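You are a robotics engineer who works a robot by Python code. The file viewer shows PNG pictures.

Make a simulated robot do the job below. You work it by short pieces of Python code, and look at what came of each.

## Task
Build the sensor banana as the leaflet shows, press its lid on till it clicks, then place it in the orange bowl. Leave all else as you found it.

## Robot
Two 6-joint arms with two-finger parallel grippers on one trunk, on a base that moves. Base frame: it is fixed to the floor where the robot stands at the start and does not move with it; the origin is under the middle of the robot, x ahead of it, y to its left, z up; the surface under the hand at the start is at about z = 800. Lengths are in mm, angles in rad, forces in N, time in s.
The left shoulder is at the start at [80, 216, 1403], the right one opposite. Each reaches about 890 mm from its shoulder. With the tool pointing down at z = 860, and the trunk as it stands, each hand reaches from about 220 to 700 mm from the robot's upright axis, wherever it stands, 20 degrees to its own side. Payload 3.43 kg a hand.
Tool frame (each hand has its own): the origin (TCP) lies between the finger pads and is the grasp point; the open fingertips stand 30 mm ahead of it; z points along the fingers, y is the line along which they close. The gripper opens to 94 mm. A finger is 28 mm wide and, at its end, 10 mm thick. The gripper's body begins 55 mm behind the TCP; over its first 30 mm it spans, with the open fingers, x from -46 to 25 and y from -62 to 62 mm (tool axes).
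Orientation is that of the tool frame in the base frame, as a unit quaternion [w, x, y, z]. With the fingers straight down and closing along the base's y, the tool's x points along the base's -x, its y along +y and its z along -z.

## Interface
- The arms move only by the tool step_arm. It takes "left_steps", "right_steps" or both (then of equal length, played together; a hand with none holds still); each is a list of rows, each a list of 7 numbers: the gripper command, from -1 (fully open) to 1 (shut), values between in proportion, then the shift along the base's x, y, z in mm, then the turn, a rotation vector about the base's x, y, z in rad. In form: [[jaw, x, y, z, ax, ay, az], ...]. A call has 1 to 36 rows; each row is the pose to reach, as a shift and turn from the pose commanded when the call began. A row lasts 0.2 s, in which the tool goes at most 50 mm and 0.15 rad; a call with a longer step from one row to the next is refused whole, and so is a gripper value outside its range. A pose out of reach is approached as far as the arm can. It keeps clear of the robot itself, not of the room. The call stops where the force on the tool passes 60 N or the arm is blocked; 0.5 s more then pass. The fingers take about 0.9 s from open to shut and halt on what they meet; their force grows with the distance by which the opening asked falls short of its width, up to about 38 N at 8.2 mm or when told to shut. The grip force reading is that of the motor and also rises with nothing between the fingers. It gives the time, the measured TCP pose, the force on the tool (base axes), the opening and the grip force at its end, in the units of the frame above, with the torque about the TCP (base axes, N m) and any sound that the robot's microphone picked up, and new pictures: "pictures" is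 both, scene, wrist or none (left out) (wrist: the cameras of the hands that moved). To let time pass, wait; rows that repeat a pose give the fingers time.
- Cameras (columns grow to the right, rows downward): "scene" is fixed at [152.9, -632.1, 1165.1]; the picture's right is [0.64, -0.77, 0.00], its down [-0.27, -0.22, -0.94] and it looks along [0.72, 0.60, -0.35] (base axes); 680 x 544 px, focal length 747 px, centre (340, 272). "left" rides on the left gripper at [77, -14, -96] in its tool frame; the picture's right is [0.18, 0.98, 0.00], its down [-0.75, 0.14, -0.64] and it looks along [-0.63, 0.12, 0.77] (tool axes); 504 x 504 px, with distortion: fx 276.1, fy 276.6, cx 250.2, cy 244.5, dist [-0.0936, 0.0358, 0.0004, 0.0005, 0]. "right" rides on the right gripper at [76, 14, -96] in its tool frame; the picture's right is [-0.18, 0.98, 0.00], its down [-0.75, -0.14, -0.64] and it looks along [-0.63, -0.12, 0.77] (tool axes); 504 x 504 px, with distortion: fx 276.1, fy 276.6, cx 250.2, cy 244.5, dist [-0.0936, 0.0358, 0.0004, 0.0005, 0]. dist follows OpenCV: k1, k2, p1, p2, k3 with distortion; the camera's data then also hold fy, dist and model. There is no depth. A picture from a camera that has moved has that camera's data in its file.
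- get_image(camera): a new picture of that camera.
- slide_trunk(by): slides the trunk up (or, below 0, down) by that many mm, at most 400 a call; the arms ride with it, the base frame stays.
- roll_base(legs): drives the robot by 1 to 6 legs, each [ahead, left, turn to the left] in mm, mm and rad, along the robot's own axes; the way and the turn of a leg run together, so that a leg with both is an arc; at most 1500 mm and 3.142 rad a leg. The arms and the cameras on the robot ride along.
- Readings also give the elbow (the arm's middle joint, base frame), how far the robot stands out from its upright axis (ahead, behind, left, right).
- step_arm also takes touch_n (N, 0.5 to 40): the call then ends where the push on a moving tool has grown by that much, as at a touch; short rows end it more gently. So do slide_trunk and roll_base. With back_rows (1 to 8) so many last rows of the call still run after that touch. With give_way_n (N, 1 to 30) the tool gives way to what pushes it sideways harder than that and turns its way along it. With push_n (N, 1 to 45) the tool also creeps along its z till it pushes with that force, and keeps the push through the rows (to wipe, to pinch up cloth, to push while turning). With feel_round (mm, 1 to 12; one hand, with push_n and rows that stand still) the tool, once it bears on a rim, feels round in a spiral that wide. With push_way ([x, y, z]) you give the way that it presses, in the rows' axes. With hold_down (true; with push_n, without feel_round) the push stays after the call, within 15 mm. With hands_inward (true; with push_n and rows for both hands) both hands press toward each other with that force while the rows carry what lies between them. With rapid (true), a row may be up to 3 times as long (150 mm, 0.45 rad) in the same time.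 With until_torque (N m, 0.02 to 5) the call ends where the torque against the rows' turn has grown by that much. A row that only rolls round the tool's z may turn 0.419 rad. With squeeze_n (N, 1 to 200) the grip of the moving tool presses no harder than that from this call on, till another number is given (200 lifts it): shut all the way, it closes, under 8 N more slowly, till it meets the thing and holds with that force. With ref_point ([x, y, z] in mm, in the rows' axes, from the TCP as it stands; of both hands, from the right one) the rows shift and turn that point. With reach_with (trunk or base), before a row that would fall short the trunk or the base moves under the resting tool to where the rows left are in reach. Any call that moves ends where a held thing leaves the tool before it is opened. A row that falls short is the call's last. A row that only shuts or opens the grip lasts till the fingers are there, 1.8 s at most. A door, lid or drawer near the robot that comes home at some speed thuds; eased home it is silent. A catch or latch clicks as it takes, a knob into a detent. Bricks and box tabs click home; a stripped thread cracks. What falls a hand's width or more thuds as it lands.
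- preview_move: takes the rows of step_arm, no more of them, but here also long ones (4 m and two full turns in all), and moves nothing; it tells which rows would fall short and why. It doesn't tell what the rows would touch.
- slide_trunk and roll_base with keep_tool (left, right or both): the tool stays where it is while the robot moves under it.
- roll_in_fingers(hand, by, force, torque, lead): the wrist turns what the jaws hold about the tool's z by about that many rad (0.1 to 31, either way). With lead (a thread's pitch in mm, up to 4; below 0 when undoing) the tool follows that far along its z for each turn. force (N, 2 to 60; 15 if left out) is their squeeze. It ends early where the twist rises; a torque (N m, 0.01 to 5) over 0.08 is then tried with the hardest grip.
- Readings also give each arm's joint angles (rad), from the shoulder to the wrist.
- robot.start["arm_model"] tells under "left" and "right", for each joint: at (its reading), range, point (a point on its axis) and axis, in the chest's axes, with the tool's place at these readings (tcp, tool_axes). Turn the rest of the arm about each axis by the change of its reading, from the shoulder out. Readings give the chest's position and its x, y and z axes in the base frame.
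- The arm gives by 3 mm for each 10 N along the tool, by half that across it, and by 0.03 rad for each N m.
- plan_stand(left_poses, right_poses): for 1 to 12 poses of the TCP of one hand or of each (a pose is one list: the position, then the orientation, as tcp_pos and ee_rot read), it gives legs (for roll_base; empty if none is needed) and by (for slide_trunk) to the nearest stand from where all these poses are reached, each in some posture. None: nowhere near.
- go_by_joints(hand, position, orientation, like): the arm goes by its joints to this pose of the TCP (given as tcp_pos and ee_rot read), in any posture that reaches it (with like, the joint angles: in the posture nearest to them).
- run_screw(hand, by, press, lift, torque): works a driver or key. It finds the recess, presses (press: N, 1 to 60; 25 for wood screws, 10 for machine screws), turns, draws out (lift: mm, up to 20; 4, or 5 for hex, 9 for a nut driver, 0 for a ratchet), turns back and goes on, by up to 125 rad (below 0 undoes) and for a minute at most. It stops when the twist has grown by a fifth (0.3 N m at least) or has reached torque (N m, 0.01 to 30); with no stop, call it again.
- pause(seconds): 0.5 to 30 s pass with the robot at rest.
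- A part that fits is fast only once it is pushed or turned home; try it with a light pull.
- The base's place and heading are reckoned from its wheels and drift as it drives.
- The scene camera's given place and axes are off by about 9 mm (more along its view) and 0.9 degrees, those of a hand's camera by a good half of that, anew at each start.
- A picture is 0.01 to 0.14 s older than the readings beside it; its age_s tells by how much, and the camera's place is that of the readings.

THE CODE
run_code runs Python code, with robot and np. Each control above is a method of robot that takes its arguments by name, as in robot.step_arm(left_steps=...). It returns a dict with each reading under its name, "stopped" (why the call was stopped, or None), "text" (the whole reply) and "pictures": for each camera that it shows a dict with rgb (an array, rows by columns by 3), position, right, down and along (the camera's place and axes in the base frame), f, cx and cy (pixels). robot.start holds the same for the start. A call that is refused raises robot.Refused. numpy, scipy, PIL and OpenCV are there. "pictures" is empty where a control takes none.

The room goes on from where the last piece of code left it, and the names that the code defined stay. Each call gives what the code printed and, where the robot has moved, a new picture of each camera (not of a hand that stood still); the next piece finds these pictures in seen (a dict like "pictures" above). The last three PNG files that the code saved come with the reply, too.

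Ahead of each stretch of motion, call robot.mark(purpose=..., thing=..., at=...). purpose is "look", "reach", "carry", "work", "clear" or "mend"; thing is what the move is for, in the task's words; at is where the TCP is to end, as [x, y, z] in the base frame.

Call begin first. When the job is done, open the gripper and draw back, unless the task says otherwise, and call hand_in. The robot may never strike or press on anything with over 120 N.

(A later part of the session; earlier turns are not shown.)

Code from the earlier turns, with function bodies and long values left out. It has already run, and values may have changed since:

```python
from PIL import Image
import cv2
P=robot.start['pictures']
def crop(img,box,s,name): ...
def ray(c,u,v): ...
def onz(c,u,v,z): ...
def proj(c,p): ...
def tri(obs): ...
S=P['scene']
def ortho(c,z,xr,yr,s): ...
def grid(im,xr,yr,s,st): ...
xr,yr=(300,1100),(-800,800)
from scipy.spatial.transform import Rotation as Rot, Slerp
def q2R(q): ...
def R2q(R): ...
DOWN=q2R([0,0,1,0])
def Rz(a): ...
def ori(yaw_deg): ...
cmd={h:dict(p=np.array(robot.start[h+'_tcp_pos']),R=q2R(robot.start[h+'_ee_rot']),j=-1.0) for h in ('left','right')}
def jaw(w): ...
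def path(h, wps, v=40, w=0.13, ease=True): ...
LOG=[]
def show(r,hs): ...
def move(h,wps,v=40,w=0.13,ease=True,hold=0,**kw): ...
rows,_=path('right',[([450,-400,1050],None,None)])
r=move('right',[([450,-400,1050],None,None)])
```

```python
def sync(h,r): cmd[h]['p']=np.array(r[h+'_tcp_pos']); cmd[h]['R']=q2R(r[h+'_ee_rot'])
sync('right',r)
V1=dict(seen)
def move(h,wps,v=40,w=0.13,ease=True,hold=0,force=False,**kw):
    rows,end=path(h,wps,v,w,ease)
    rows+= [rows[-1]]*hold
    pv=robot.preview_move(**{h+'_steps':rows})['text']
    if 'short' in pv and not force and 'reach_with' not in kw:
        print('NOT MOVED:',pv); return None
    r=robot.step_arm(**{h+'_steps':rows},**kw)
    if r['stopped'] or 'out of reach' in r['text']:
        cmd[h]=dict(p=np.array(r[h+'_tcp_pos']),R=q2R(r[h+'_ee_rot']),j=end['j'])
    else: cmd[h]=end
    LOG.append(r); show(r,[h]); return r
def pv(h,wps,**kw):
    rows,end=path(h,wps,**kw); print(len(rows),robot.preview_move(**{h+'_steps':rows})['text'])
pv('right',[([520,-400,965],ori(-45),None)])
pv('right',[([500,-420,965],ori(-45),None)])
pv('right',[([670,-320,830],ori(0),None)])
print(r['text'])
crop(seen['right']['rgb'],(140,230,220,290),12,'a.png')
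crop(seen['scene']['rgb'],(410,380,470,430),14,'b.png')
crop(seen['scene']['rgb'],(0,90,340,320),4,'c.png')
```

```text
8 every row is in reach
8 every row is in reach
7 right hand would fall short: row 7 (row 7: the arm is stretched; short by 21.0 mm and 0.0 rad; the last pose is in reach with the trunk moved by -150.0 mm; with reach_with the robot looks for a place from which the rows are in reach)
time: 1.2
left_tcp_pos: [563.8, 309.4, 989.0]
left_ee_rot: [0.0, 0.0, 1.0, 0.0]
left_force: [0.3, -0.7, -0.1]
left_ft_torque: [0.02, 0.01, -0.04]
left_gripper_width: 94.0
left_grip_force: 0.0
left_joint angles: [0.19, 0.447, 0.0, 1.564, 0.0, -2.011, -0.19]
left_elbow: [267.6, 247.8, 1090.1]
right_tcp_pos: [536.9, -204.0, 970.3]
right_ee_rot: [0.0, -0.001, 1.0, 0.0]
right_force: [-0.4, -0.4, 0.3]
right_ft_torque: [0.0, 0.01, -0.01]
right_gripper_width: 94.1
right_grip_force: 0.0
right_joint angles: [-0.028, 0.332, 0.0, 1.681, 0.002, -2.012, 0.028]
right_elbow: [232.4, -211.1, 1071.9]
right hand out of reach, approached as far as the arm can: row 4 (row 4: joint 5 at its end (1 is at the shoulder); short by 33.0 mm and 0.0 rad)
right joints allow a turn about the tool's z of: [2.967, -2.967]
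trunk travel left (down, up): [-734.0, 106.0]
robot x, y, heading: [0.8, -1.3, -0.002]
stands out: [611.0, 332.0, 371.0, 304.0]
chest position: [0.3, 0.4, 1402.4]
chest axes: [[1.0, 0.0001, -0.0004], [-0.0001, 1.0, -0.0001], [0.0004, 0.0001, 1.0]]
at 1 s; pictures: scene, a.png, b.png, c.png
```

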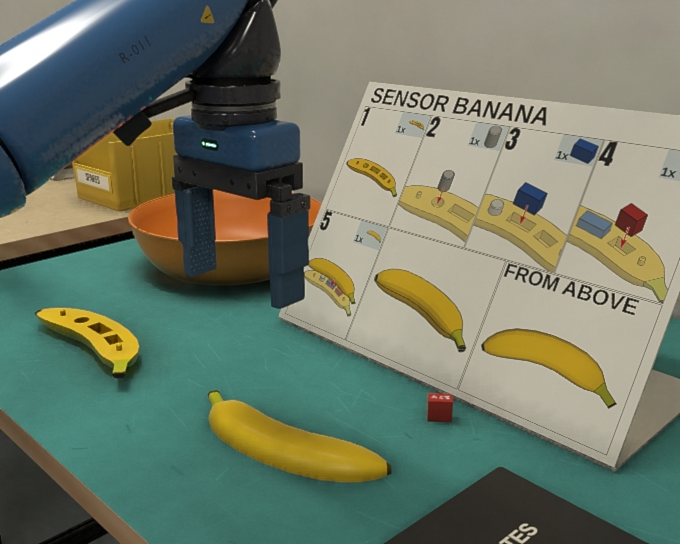

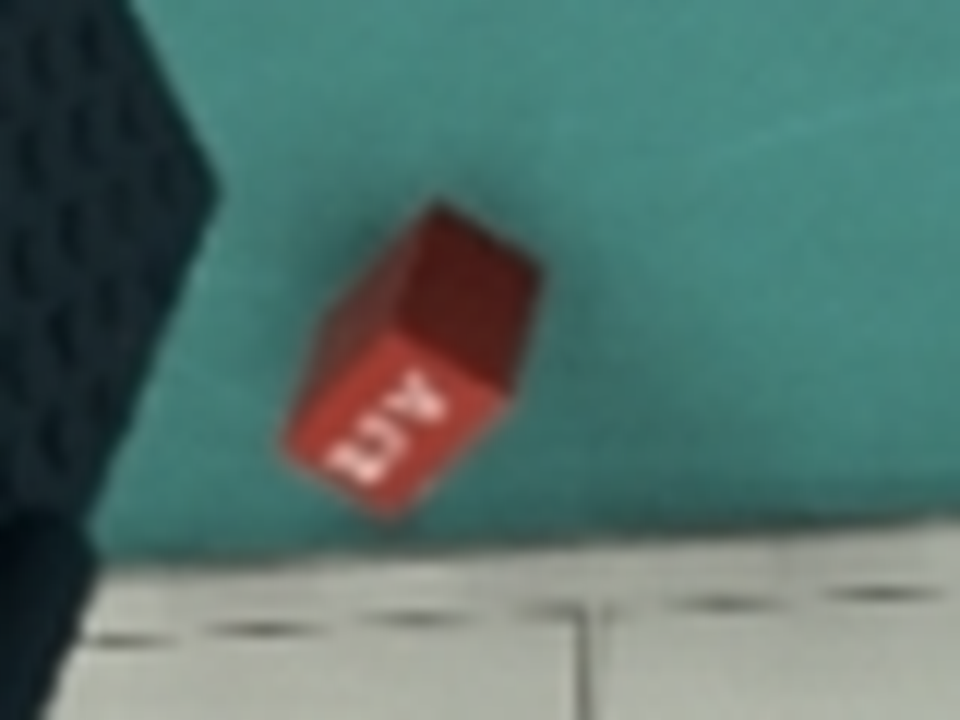

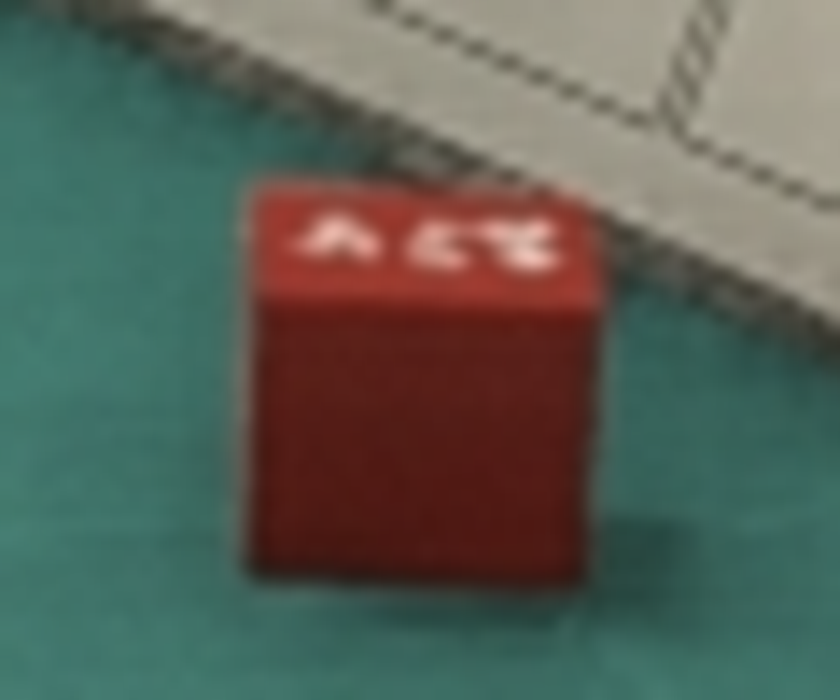

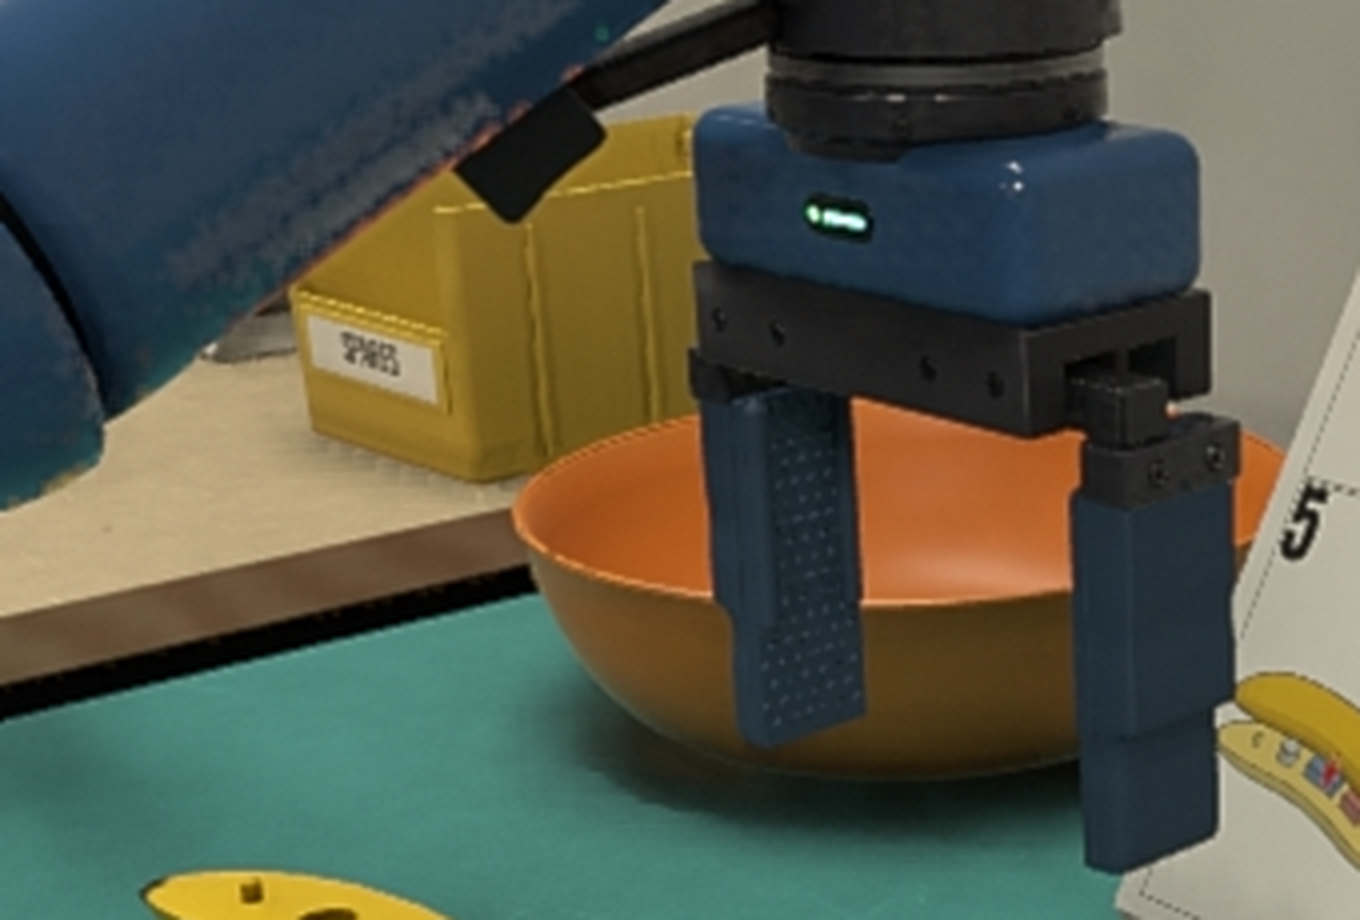

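```python
robot.mark(purpose='look',thing='parts of the sensor banana',at=[510,-410,965])
r=move('right',[([510,-410,965],ori(-45),None)])
```

```text
t 3.2 stopped: None
right pos [509.5, -410.3, 966.5] rot(deg) [0.0, -0.24, -45.18] F [0.5, 0.1, 0.9] T [0.0, 0.0, -0.01] w 94.1 g 0.1 q [0.422, 0.37, 0.0, 1.616, -0.002, -1.981, 0.367]
at 3 s; pictures: scene, right
```

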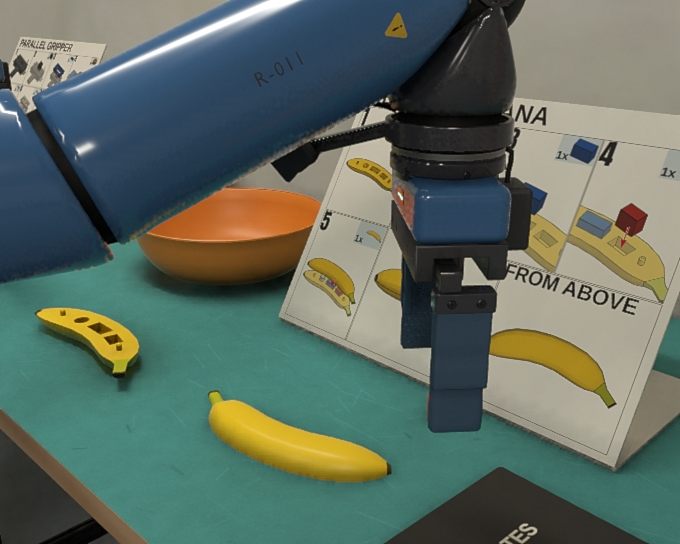

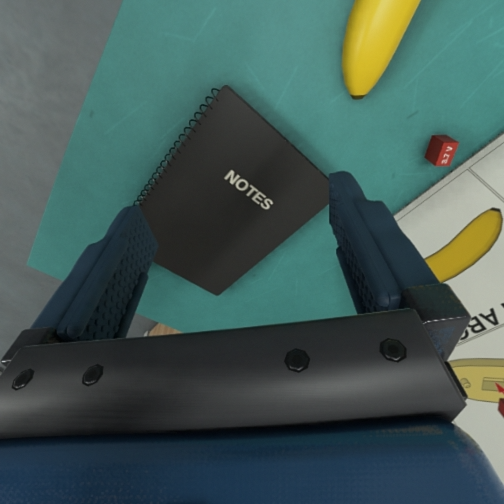

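```python
V2=dict(seen)
crop(seen['right']['rgb'],(0,200,300,400),4.5,'a.png')
Image.fromarray(grid(ortho(seen['right'],800,(250,1000),(-1100,0),1.2),(250,1000),(-1100,0),1.2,100)).save('b.png')
crop(seen['scene']['rgb'],(0,20,150,130),8,'c.png')
```

```text
at 3 s; pictures: a.png, b.png, c.png
```

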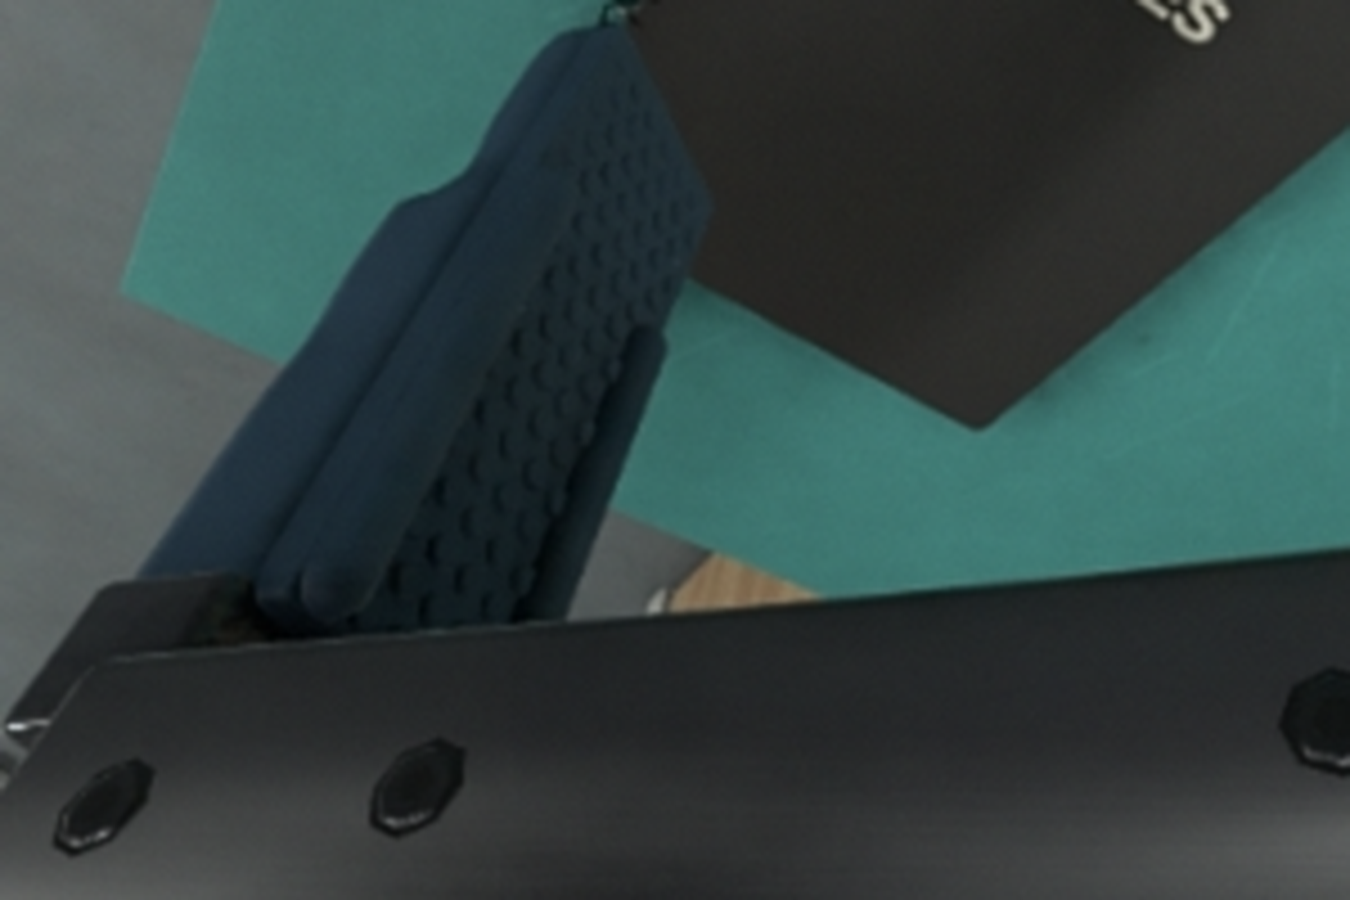

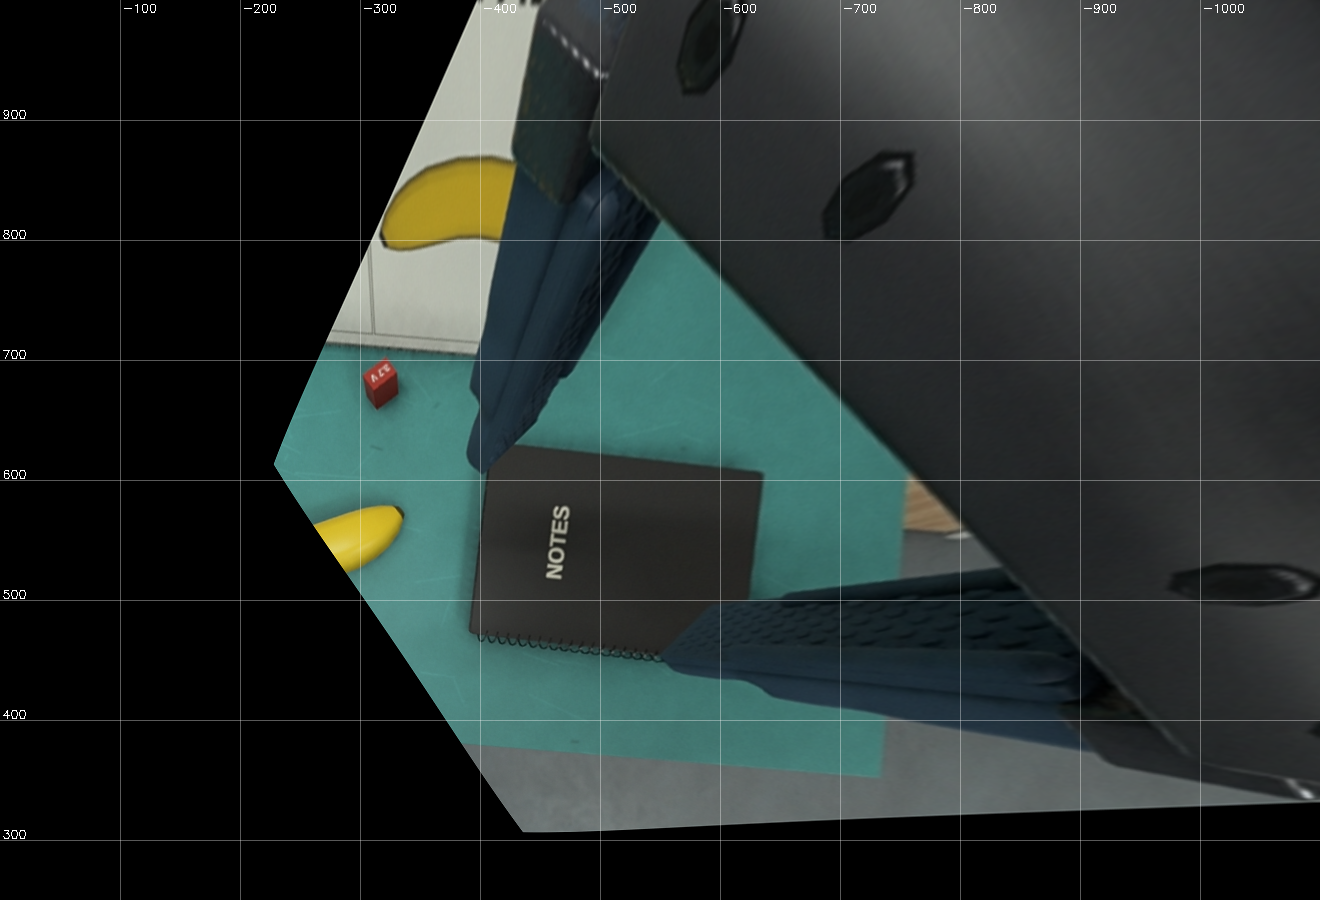

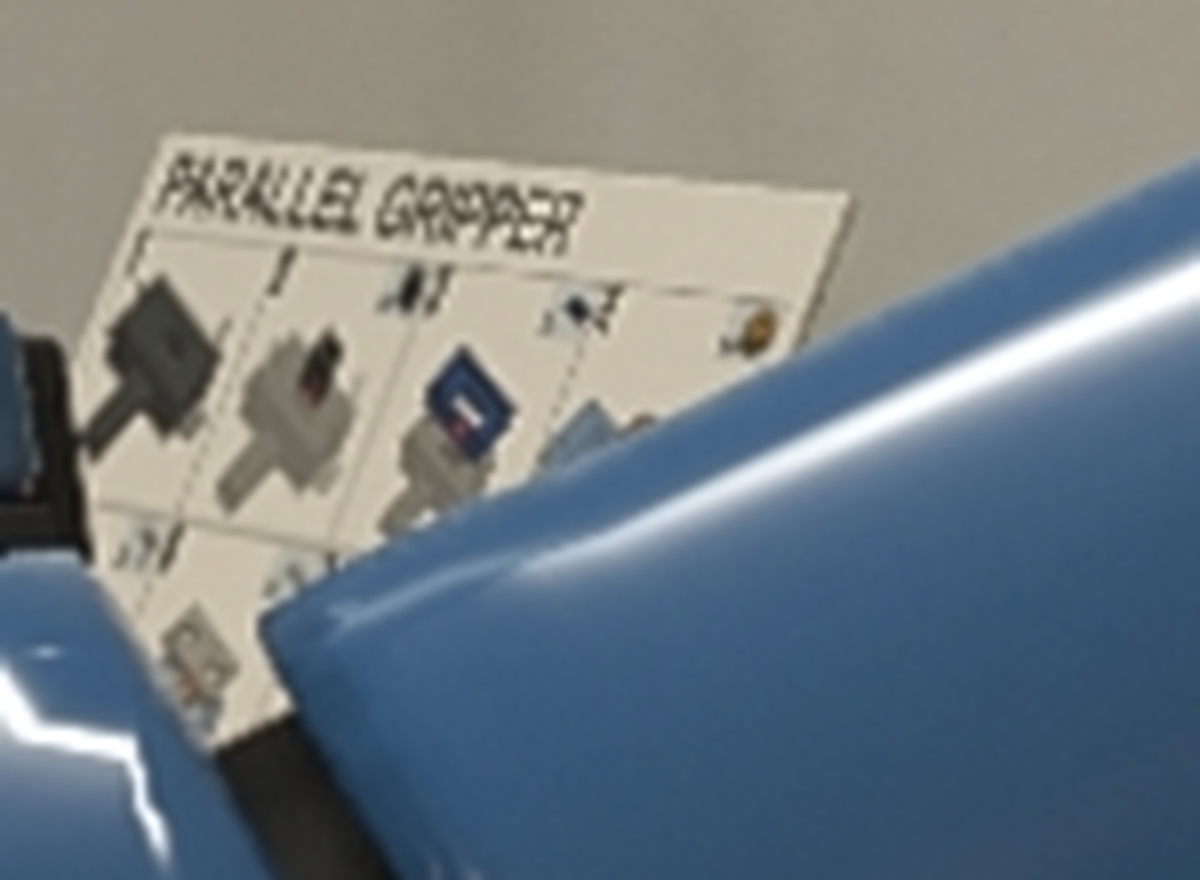

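```python
CAM={}
for h in ('left','right'):
    c=P[h]; R=q2R(robot.start[h+'_ee_rot']); p=np.array(robot.start[h+'_tcp_pos'])
    CAM[h]=dict(pos=R.inv().apply(c['position']-p),right=R.inv().apply(c['right']),down=R.inv().apply(c['down']),along=R.inv().apply(c['along']))
    print(h,{k:np.round(v,3).tolist() for k,v in CAM[h].items()})
def vcam(h,p,R):
    c=dict(P[h]); m=CAM[h]
    c['position']=np.array(p)+R.apply(m['pos'])
    for k in('right','down','along'): c[k]=R.apply(m[k])
    return c
def ori2(yaw,pitch): # pitch>0: fingers lean ahead
    return Rz(np.radians(yaw))*Rot.from_rotvec([0,-np.radians(pitch),0])*DOWN
# bowl rim fit from scene + left + right
from scipy.optimize import least_squares
rim=[(S,128,218),(S,145,201),(S,150,234),(S,215,240),(S,275,236),(S,300,193),(P['left'],2,239),(P['left'],128,268),(P['left'],160,292),(P['left'],181,325),(P['right'],470,298),(P['right'],502,286),(P['right'],490,397)]
def f(x): return [np.linalg.norm(onz(c,u,v,x[2])[:2]-x[:2])-x[3] for c,u,v in rim]
s=least_squares(f,[820,110,870,110]); print(s.x,np.round(s.fun,1)); bowl=s.x
def viewtest(h,p,R,pts,name):
    c=vcam(h,p,R); im=P[h]['rgb'].copy()
    for (u,v) in proj(c,pts): cv2.circle(im,(int(u),int(v)),3,(255,0,255),-1)
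    Image.fromarray(im).save(name)
th=np.linspace(0,6.28,30)
pts=np.r_[np.c_[bowl[0]+bowl[3]*np.cos(th),bowl[1]+bowl[3]*np.sin(th),0*th+bowl[2]],np.c_[bowl[0]+50*np.cos(th),bowl[1]+50*np.sin(th),0*th+805],[[421+0.095*y,y,800] for y in range(0,380,20)],[[540,y,820] for y in range(-50,140,20)]]
viewtest('left',[590,250,985],ori2(-50,8),pts,'a.png')
viewtest('left',[600,200,985],ori2(-45,5),pts,'b.png')
pv('left',[([590,250,985],ori2(-50,8),None)])
```

```text
left {'pos': [75.3, -14.1, -94.1], 'right': [0.185, 0.983, -0.0], 'down': [-0.753, 0.142, -0.642], 'along': [-0.631, 0.119, 0.766]}
right {'pos': [74.169, 15.657, -95.631], 'right': [-0.186, 0.982, -0.001], 'down': [-0.754, -0.144, -0.641], 'along': [-0.63, -0.119, 0.768]}
[825.7 131.2 886.8 139.1] [-4.7 -2.1 -1.  -3.2  2.2 -2.9  5.2  5.4  2.9 -1.7 -0.8 -2.7  3.5]
8 every row is in reach
at 3 s; pictures: scene, a.png, b.png
```

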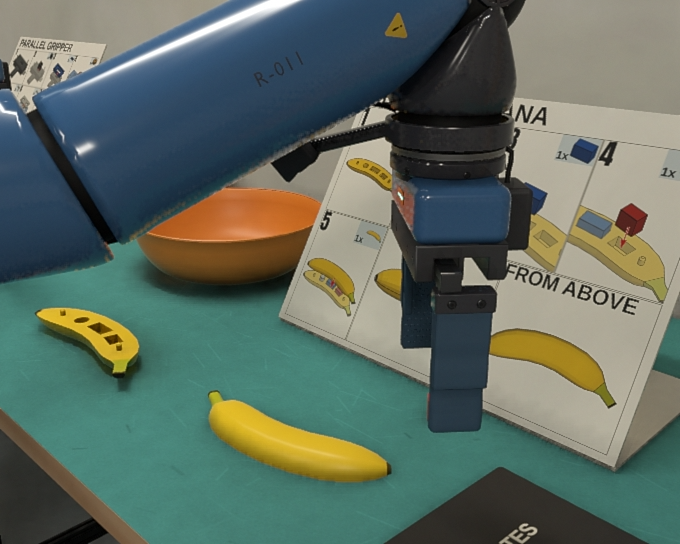

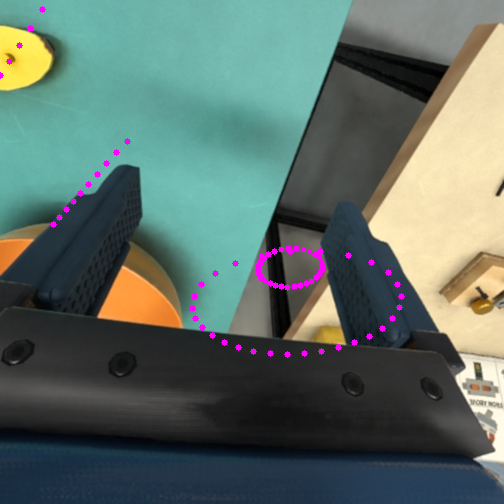

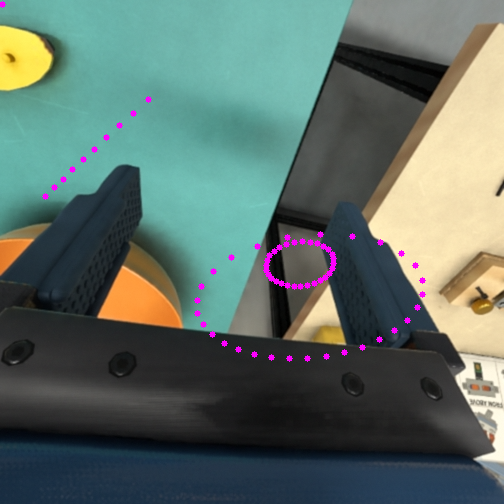

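```python
robot.mark(purpose='look',thing='parts of the sensor banana',at=[590,250,985])
r=move('left',[([590,250,985],ori2(-50,6),None)])
V3=dict(seen)
```

```text
t 5.3 stopped: None
left pos [590.0, 250.2, 984.2] rot(deg) [-2.6, -5.56, -49.95] F [-0.7, 0.4, 0.2] T [-0.03, -0.01, 0.0] w 94.0 g 0.1 q [0.101, 0.457, 0.0, 1.532, 0.093, -1.927, -0.939]
at 5 s; pictures: scene, left
```

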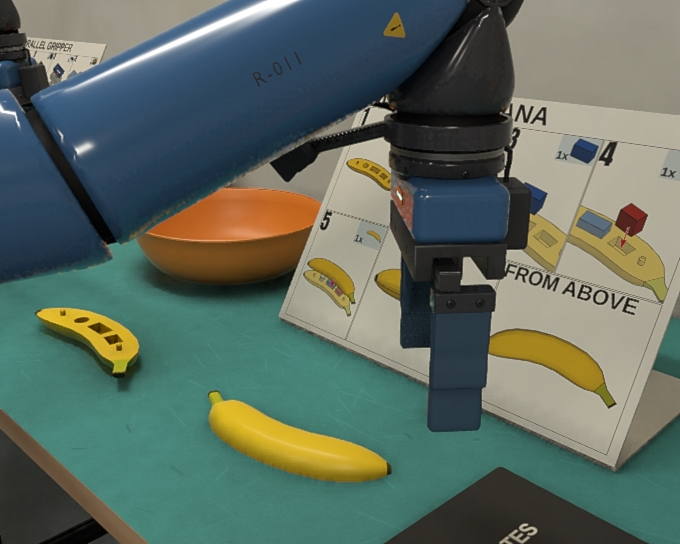

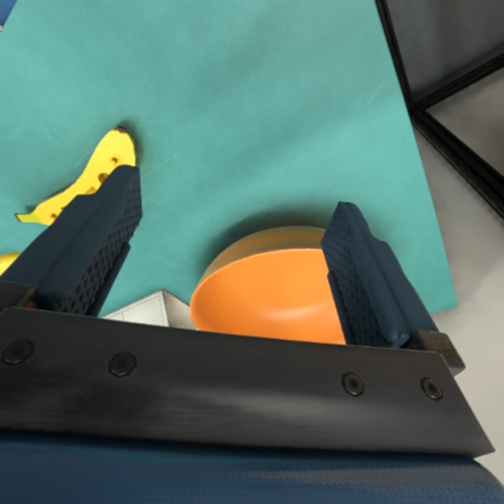

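```python
crop(seen['left']['rgb'],(0,0,100,80),10,'a.png')
Image.fromarray(grid(ortho(seen['left'],800,(250,1200),(-500,600),1.1),(250,1200),(-500,600),1.1,100)).save('b.png')
crop(seen['left']['rgb'],(80,190,480,370),3.5,'c.png')
```

```text
at 5 s; pictures: a.png, b.png, c.png
```

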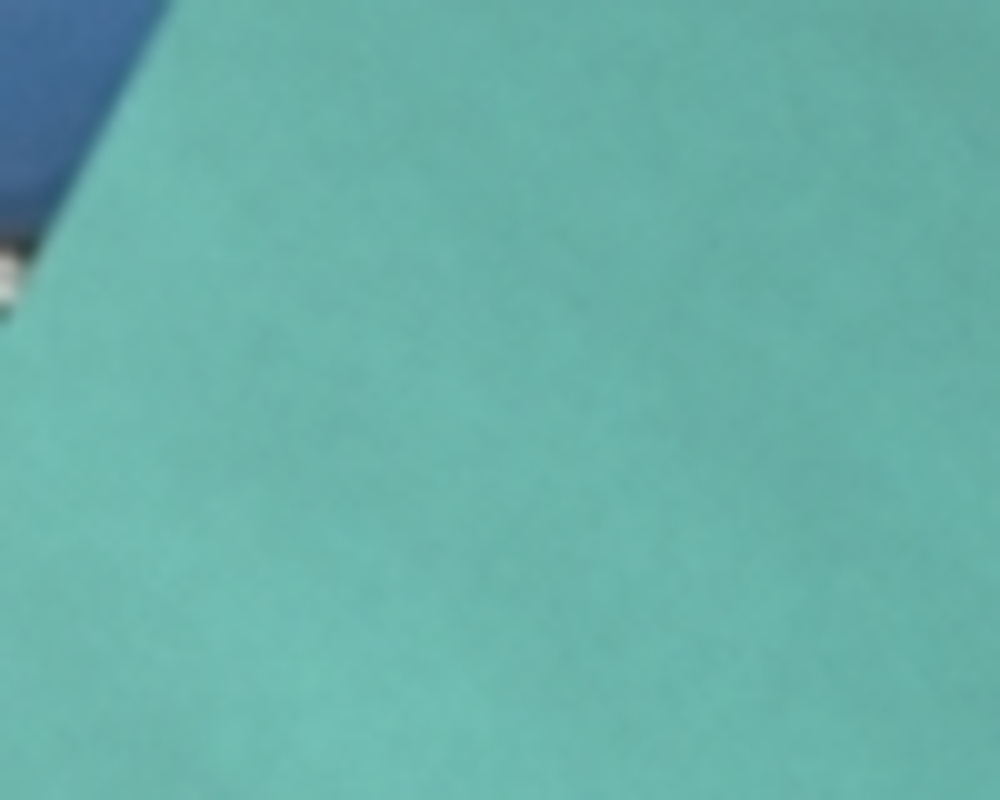

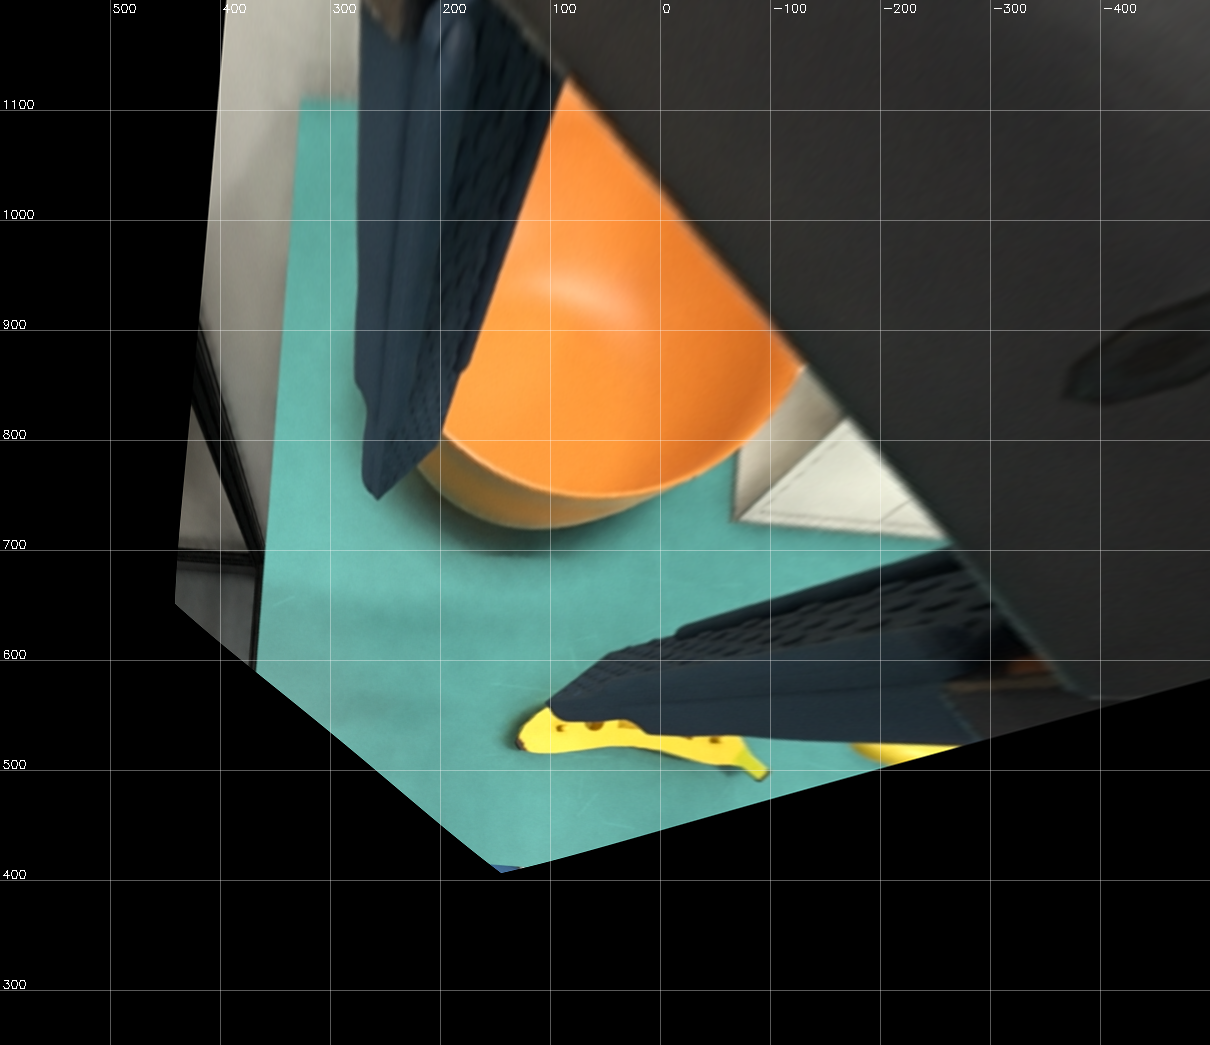

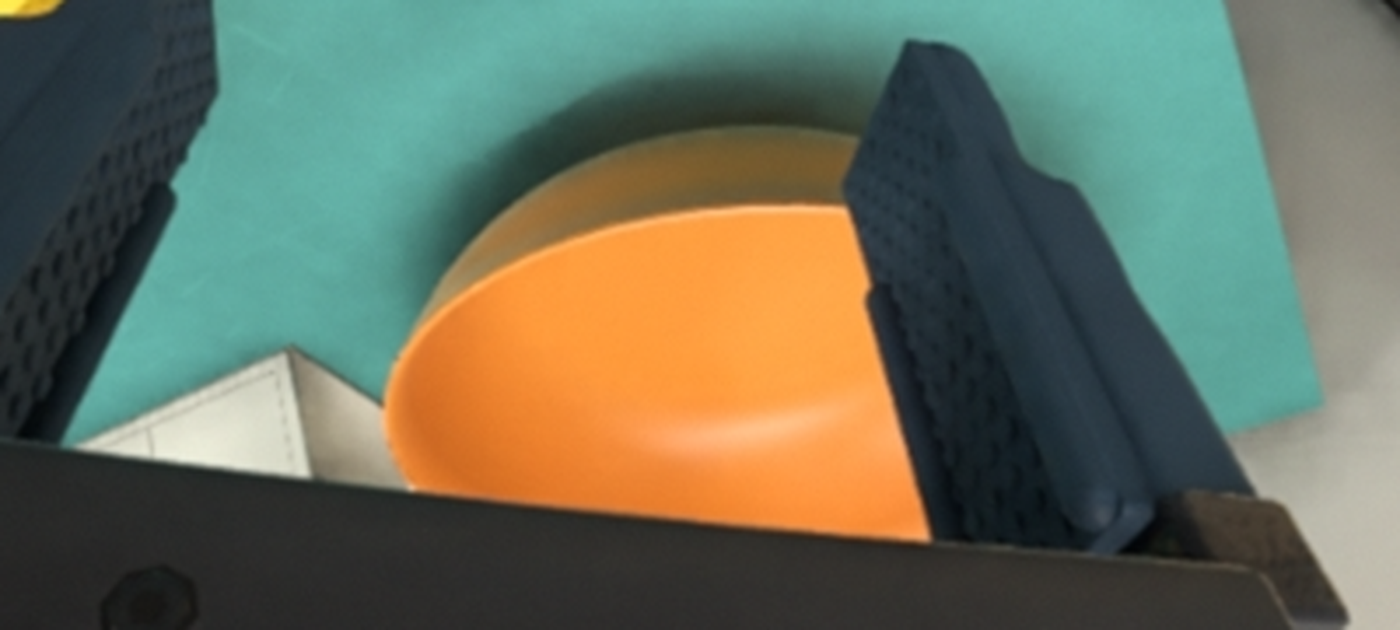

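```python
def move2(wl,wr,v=40,w=0.13,go=True,**kw):
    rl,el=path('left',wl,v,w); rr,er=path('right',wr,v,w)
    n=max(len(rl),len(rr)); rl+= [rl[-1]]*(n-len(rl)); rr+=[rr[-1]]*(n-len(rr))
    t=robot.preview_move(left_steps=rl,right_steps=rr)['text']
    if 'short' in t or not go: print('NOT MOVED',n,t); return None
    r=robot.step_arm(left_steps=rl,right_steps=rr,**kw)
    cmd['left']=el;cmd['right']=er
    if r['stopped'] or 'out of reach' in r['text']: sync('left',r);sync('right',r)
    LOG.append(r); show(r,['left','right']); return r
wl=[([700,540,1090],ori2(0,25),None)]
wr=[([600,-560,1070],ori2(-25,25),None)]
move2(wl,wr,go=False)
binp=[[x,y,800] for x in (900,950,1000,1050) for y in (510,560,610,650)]
viewtest('left',wl[0][0],wl[0][1],binp,'a.png')
viewtest('right',wr[0][0],wr[0][1],[[x,y,800] for x in (700,800,900,1000,1080) for y in (-750,-650,-550,-450)]+[[600,-800,800],[700,-1100,500]],'b.png')
```

```text
NOT MOVED 10 every row is in reach
at 5 s; pictures: scene, a.png, b.png
```

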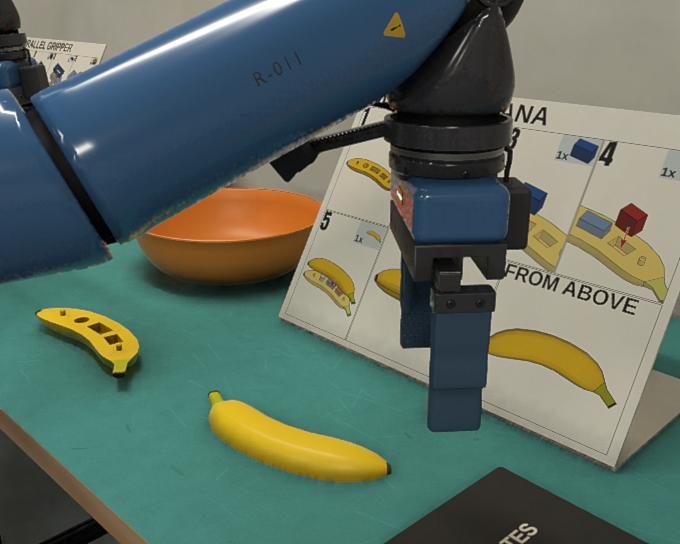

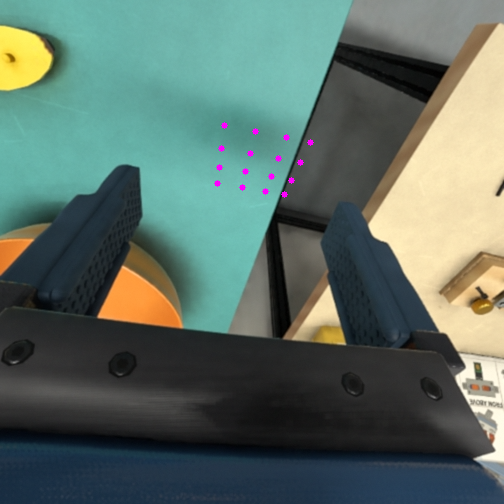

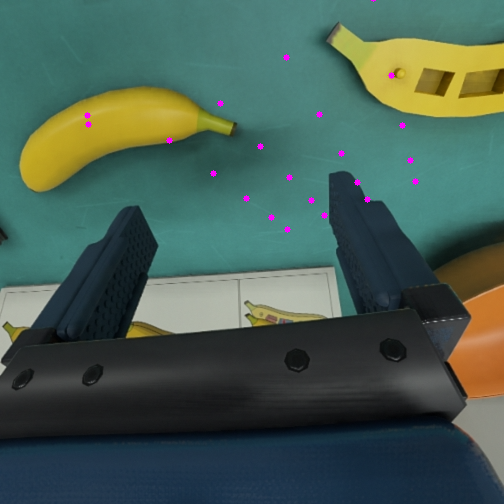

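```python
robot.mark(purpose='look',thing='parts of the sensor banana (SPARES bin)',at=[710,540,1090])
r=move('left',[([710,540,1090],ori2(0,22),None)])
V4=dict(seen)
```

```text
t 7.7 stopped: None
left pos [709.8, 540.6, 1087.7] rot(deg) [0.12, -21.9, -0.12] F [-0.3, 0.2, 0.4] T [0.0, 0.01, 0.03] w 94.0 g 0.0 q [0.532, 0.997, 0.0, 0.824, 0.19, -1.489, -0.52]
at 8 s; pictures: scene, left
```

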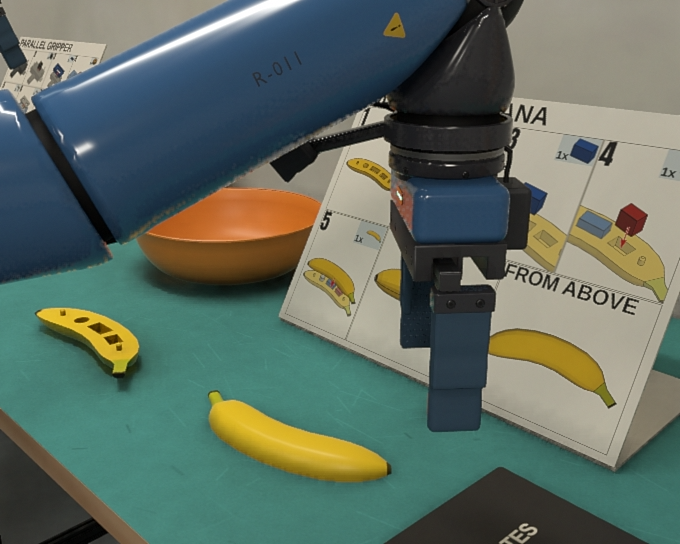

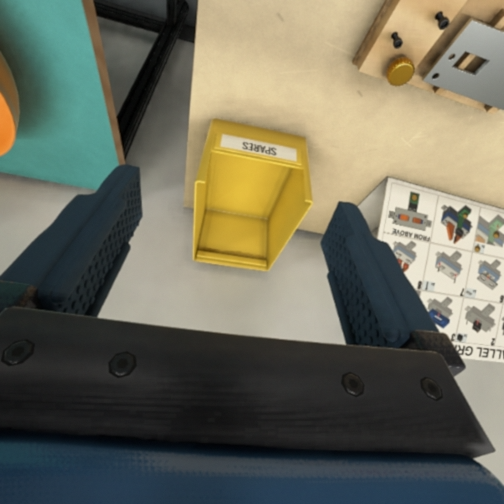

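```python
crop(seen['left']['rgb'],(160,100,340,290),6,'a.png')
robot.mark(purpose='look',thing='parts of the sensor banana',at=[580,-560,1070])
r=move('right',[([580,-560,1070],ori2(-38,25),None)])
V5=dict(seen)
```

```text
t 9.4 stopped: None
right pos [581.1, -559.2, 1072.0] rot(deg) [-8.47, -24.34, -37.39] F [-0.5, -0.1, -1.2] T [-0.01, -0.05, 0.0] w 94.1 g 0.1 q [0.59, 0.586, 0.0, 1.539, -0.033, -1.686, 0.061]
at 9 s; pictures: scene, right, a.png
```

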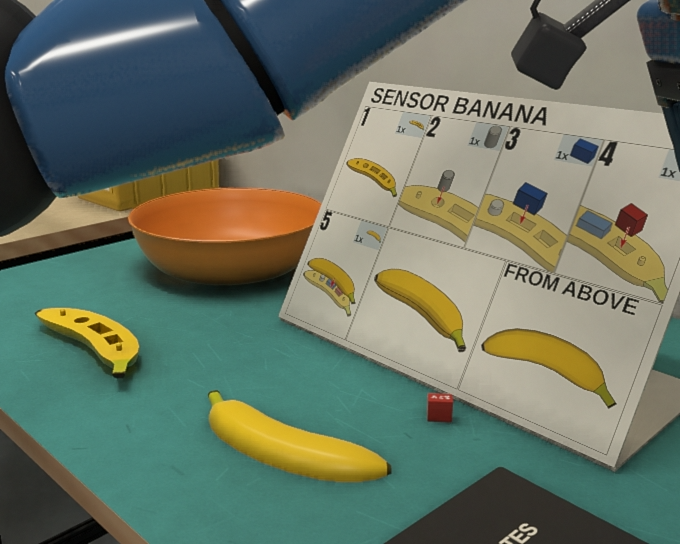

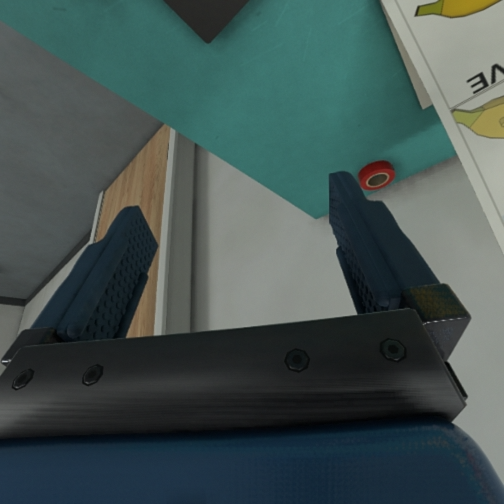

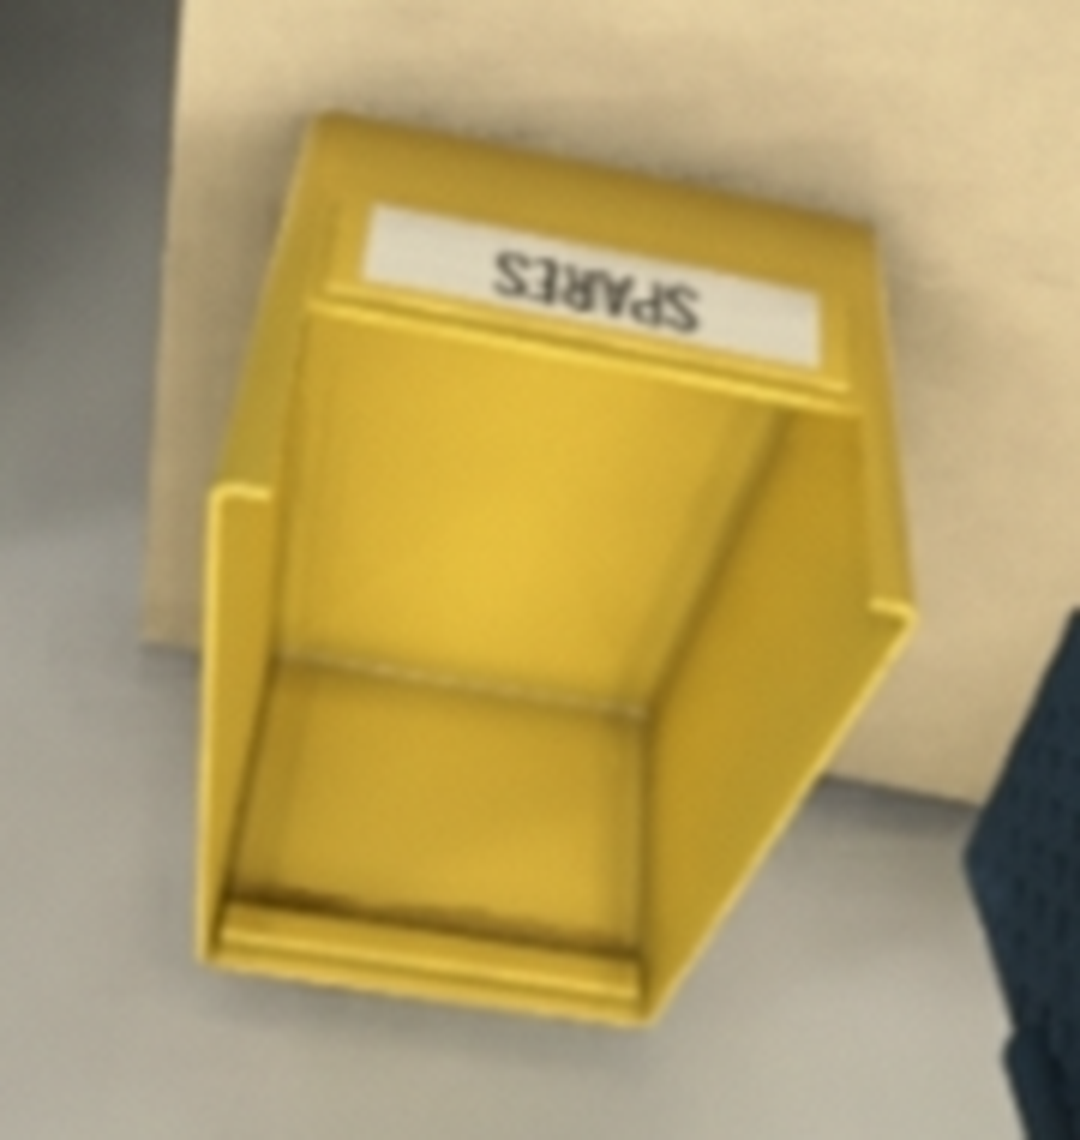

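```python
mk={'right':[(0,365),(10,345),(20,330),(30,330),(88,245),(103,237),(122,207),(138,204),(160,246),(126,338),(356,313),(334,248),(328,172),(350,169),(368,198),(383,199),(440,282),(450,283),(472,316),(455,360),(469,403),(455,420),(480,430),(504,475),(504,504),(0,504)],
    'left':[(0,275),(76,193),(97,192),(118,165),(140,164),(144,218),(98,316),(343,343),(319,243),(338,200),(356,201),(373,235),(389,241),(440,329),(448,332),(467,367),(460,378),(496,450),(504,475),(504,504),(0,504)]}
MASK={}
for h in mk:
    m=np.full((504,504),255,np.uint8); cv2.fillPoly(m,[np.array(mk[h])],0); MASK[h]=cv2.erode(m,np.ones((5,5)))
xr,yr=(250,1200),(-850,900); s=0.8
acc=None
for c,h in [(S,'s'),(V4['left'],'left'),(V5['right'],'right'),(P['left'],'left'),(V3['left'],'left'),(V2['right'],'right'),(P['right'],'right'),(V1['right'],'right')]:
    o=ortho(c,800,xr,yr,s)
    c2=dict(c); c2['rgb']=MASK[h] if h!='s' else np.full((544,680),255,np.uint8)
    m=ortho(c2,800,xr,yr,s)>200
    if acc is None: acc=np.zeros_like(o); acc[:]=(255,0,255); green=np.zeros(m.shape,bool)
    g=(o[...,1].astype(int)-o[...,0]>20)&m
    w=m&(~green|g); acc[w]=o[w]; green|=g
Image.fromarray(grid(acc,xr,yr,s,100)).save('a.png')
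print(tri([(S,389,468),(V2['right'],357,97)]))
print(tri([(S,213,396),(V1['right'],326,142),(P['right'],235,129)]))
crop(S['rgb'],(190,380,410,500),6,'b.png')
```

```text
(array([ 571.7, -334.1,  807.4]), [0.6, 0.6])
(array([ 562.2, -133.1,  805.1]), [0.8, 0.7, 0.2])
at 9 s; pictures: a.png, b.png
```

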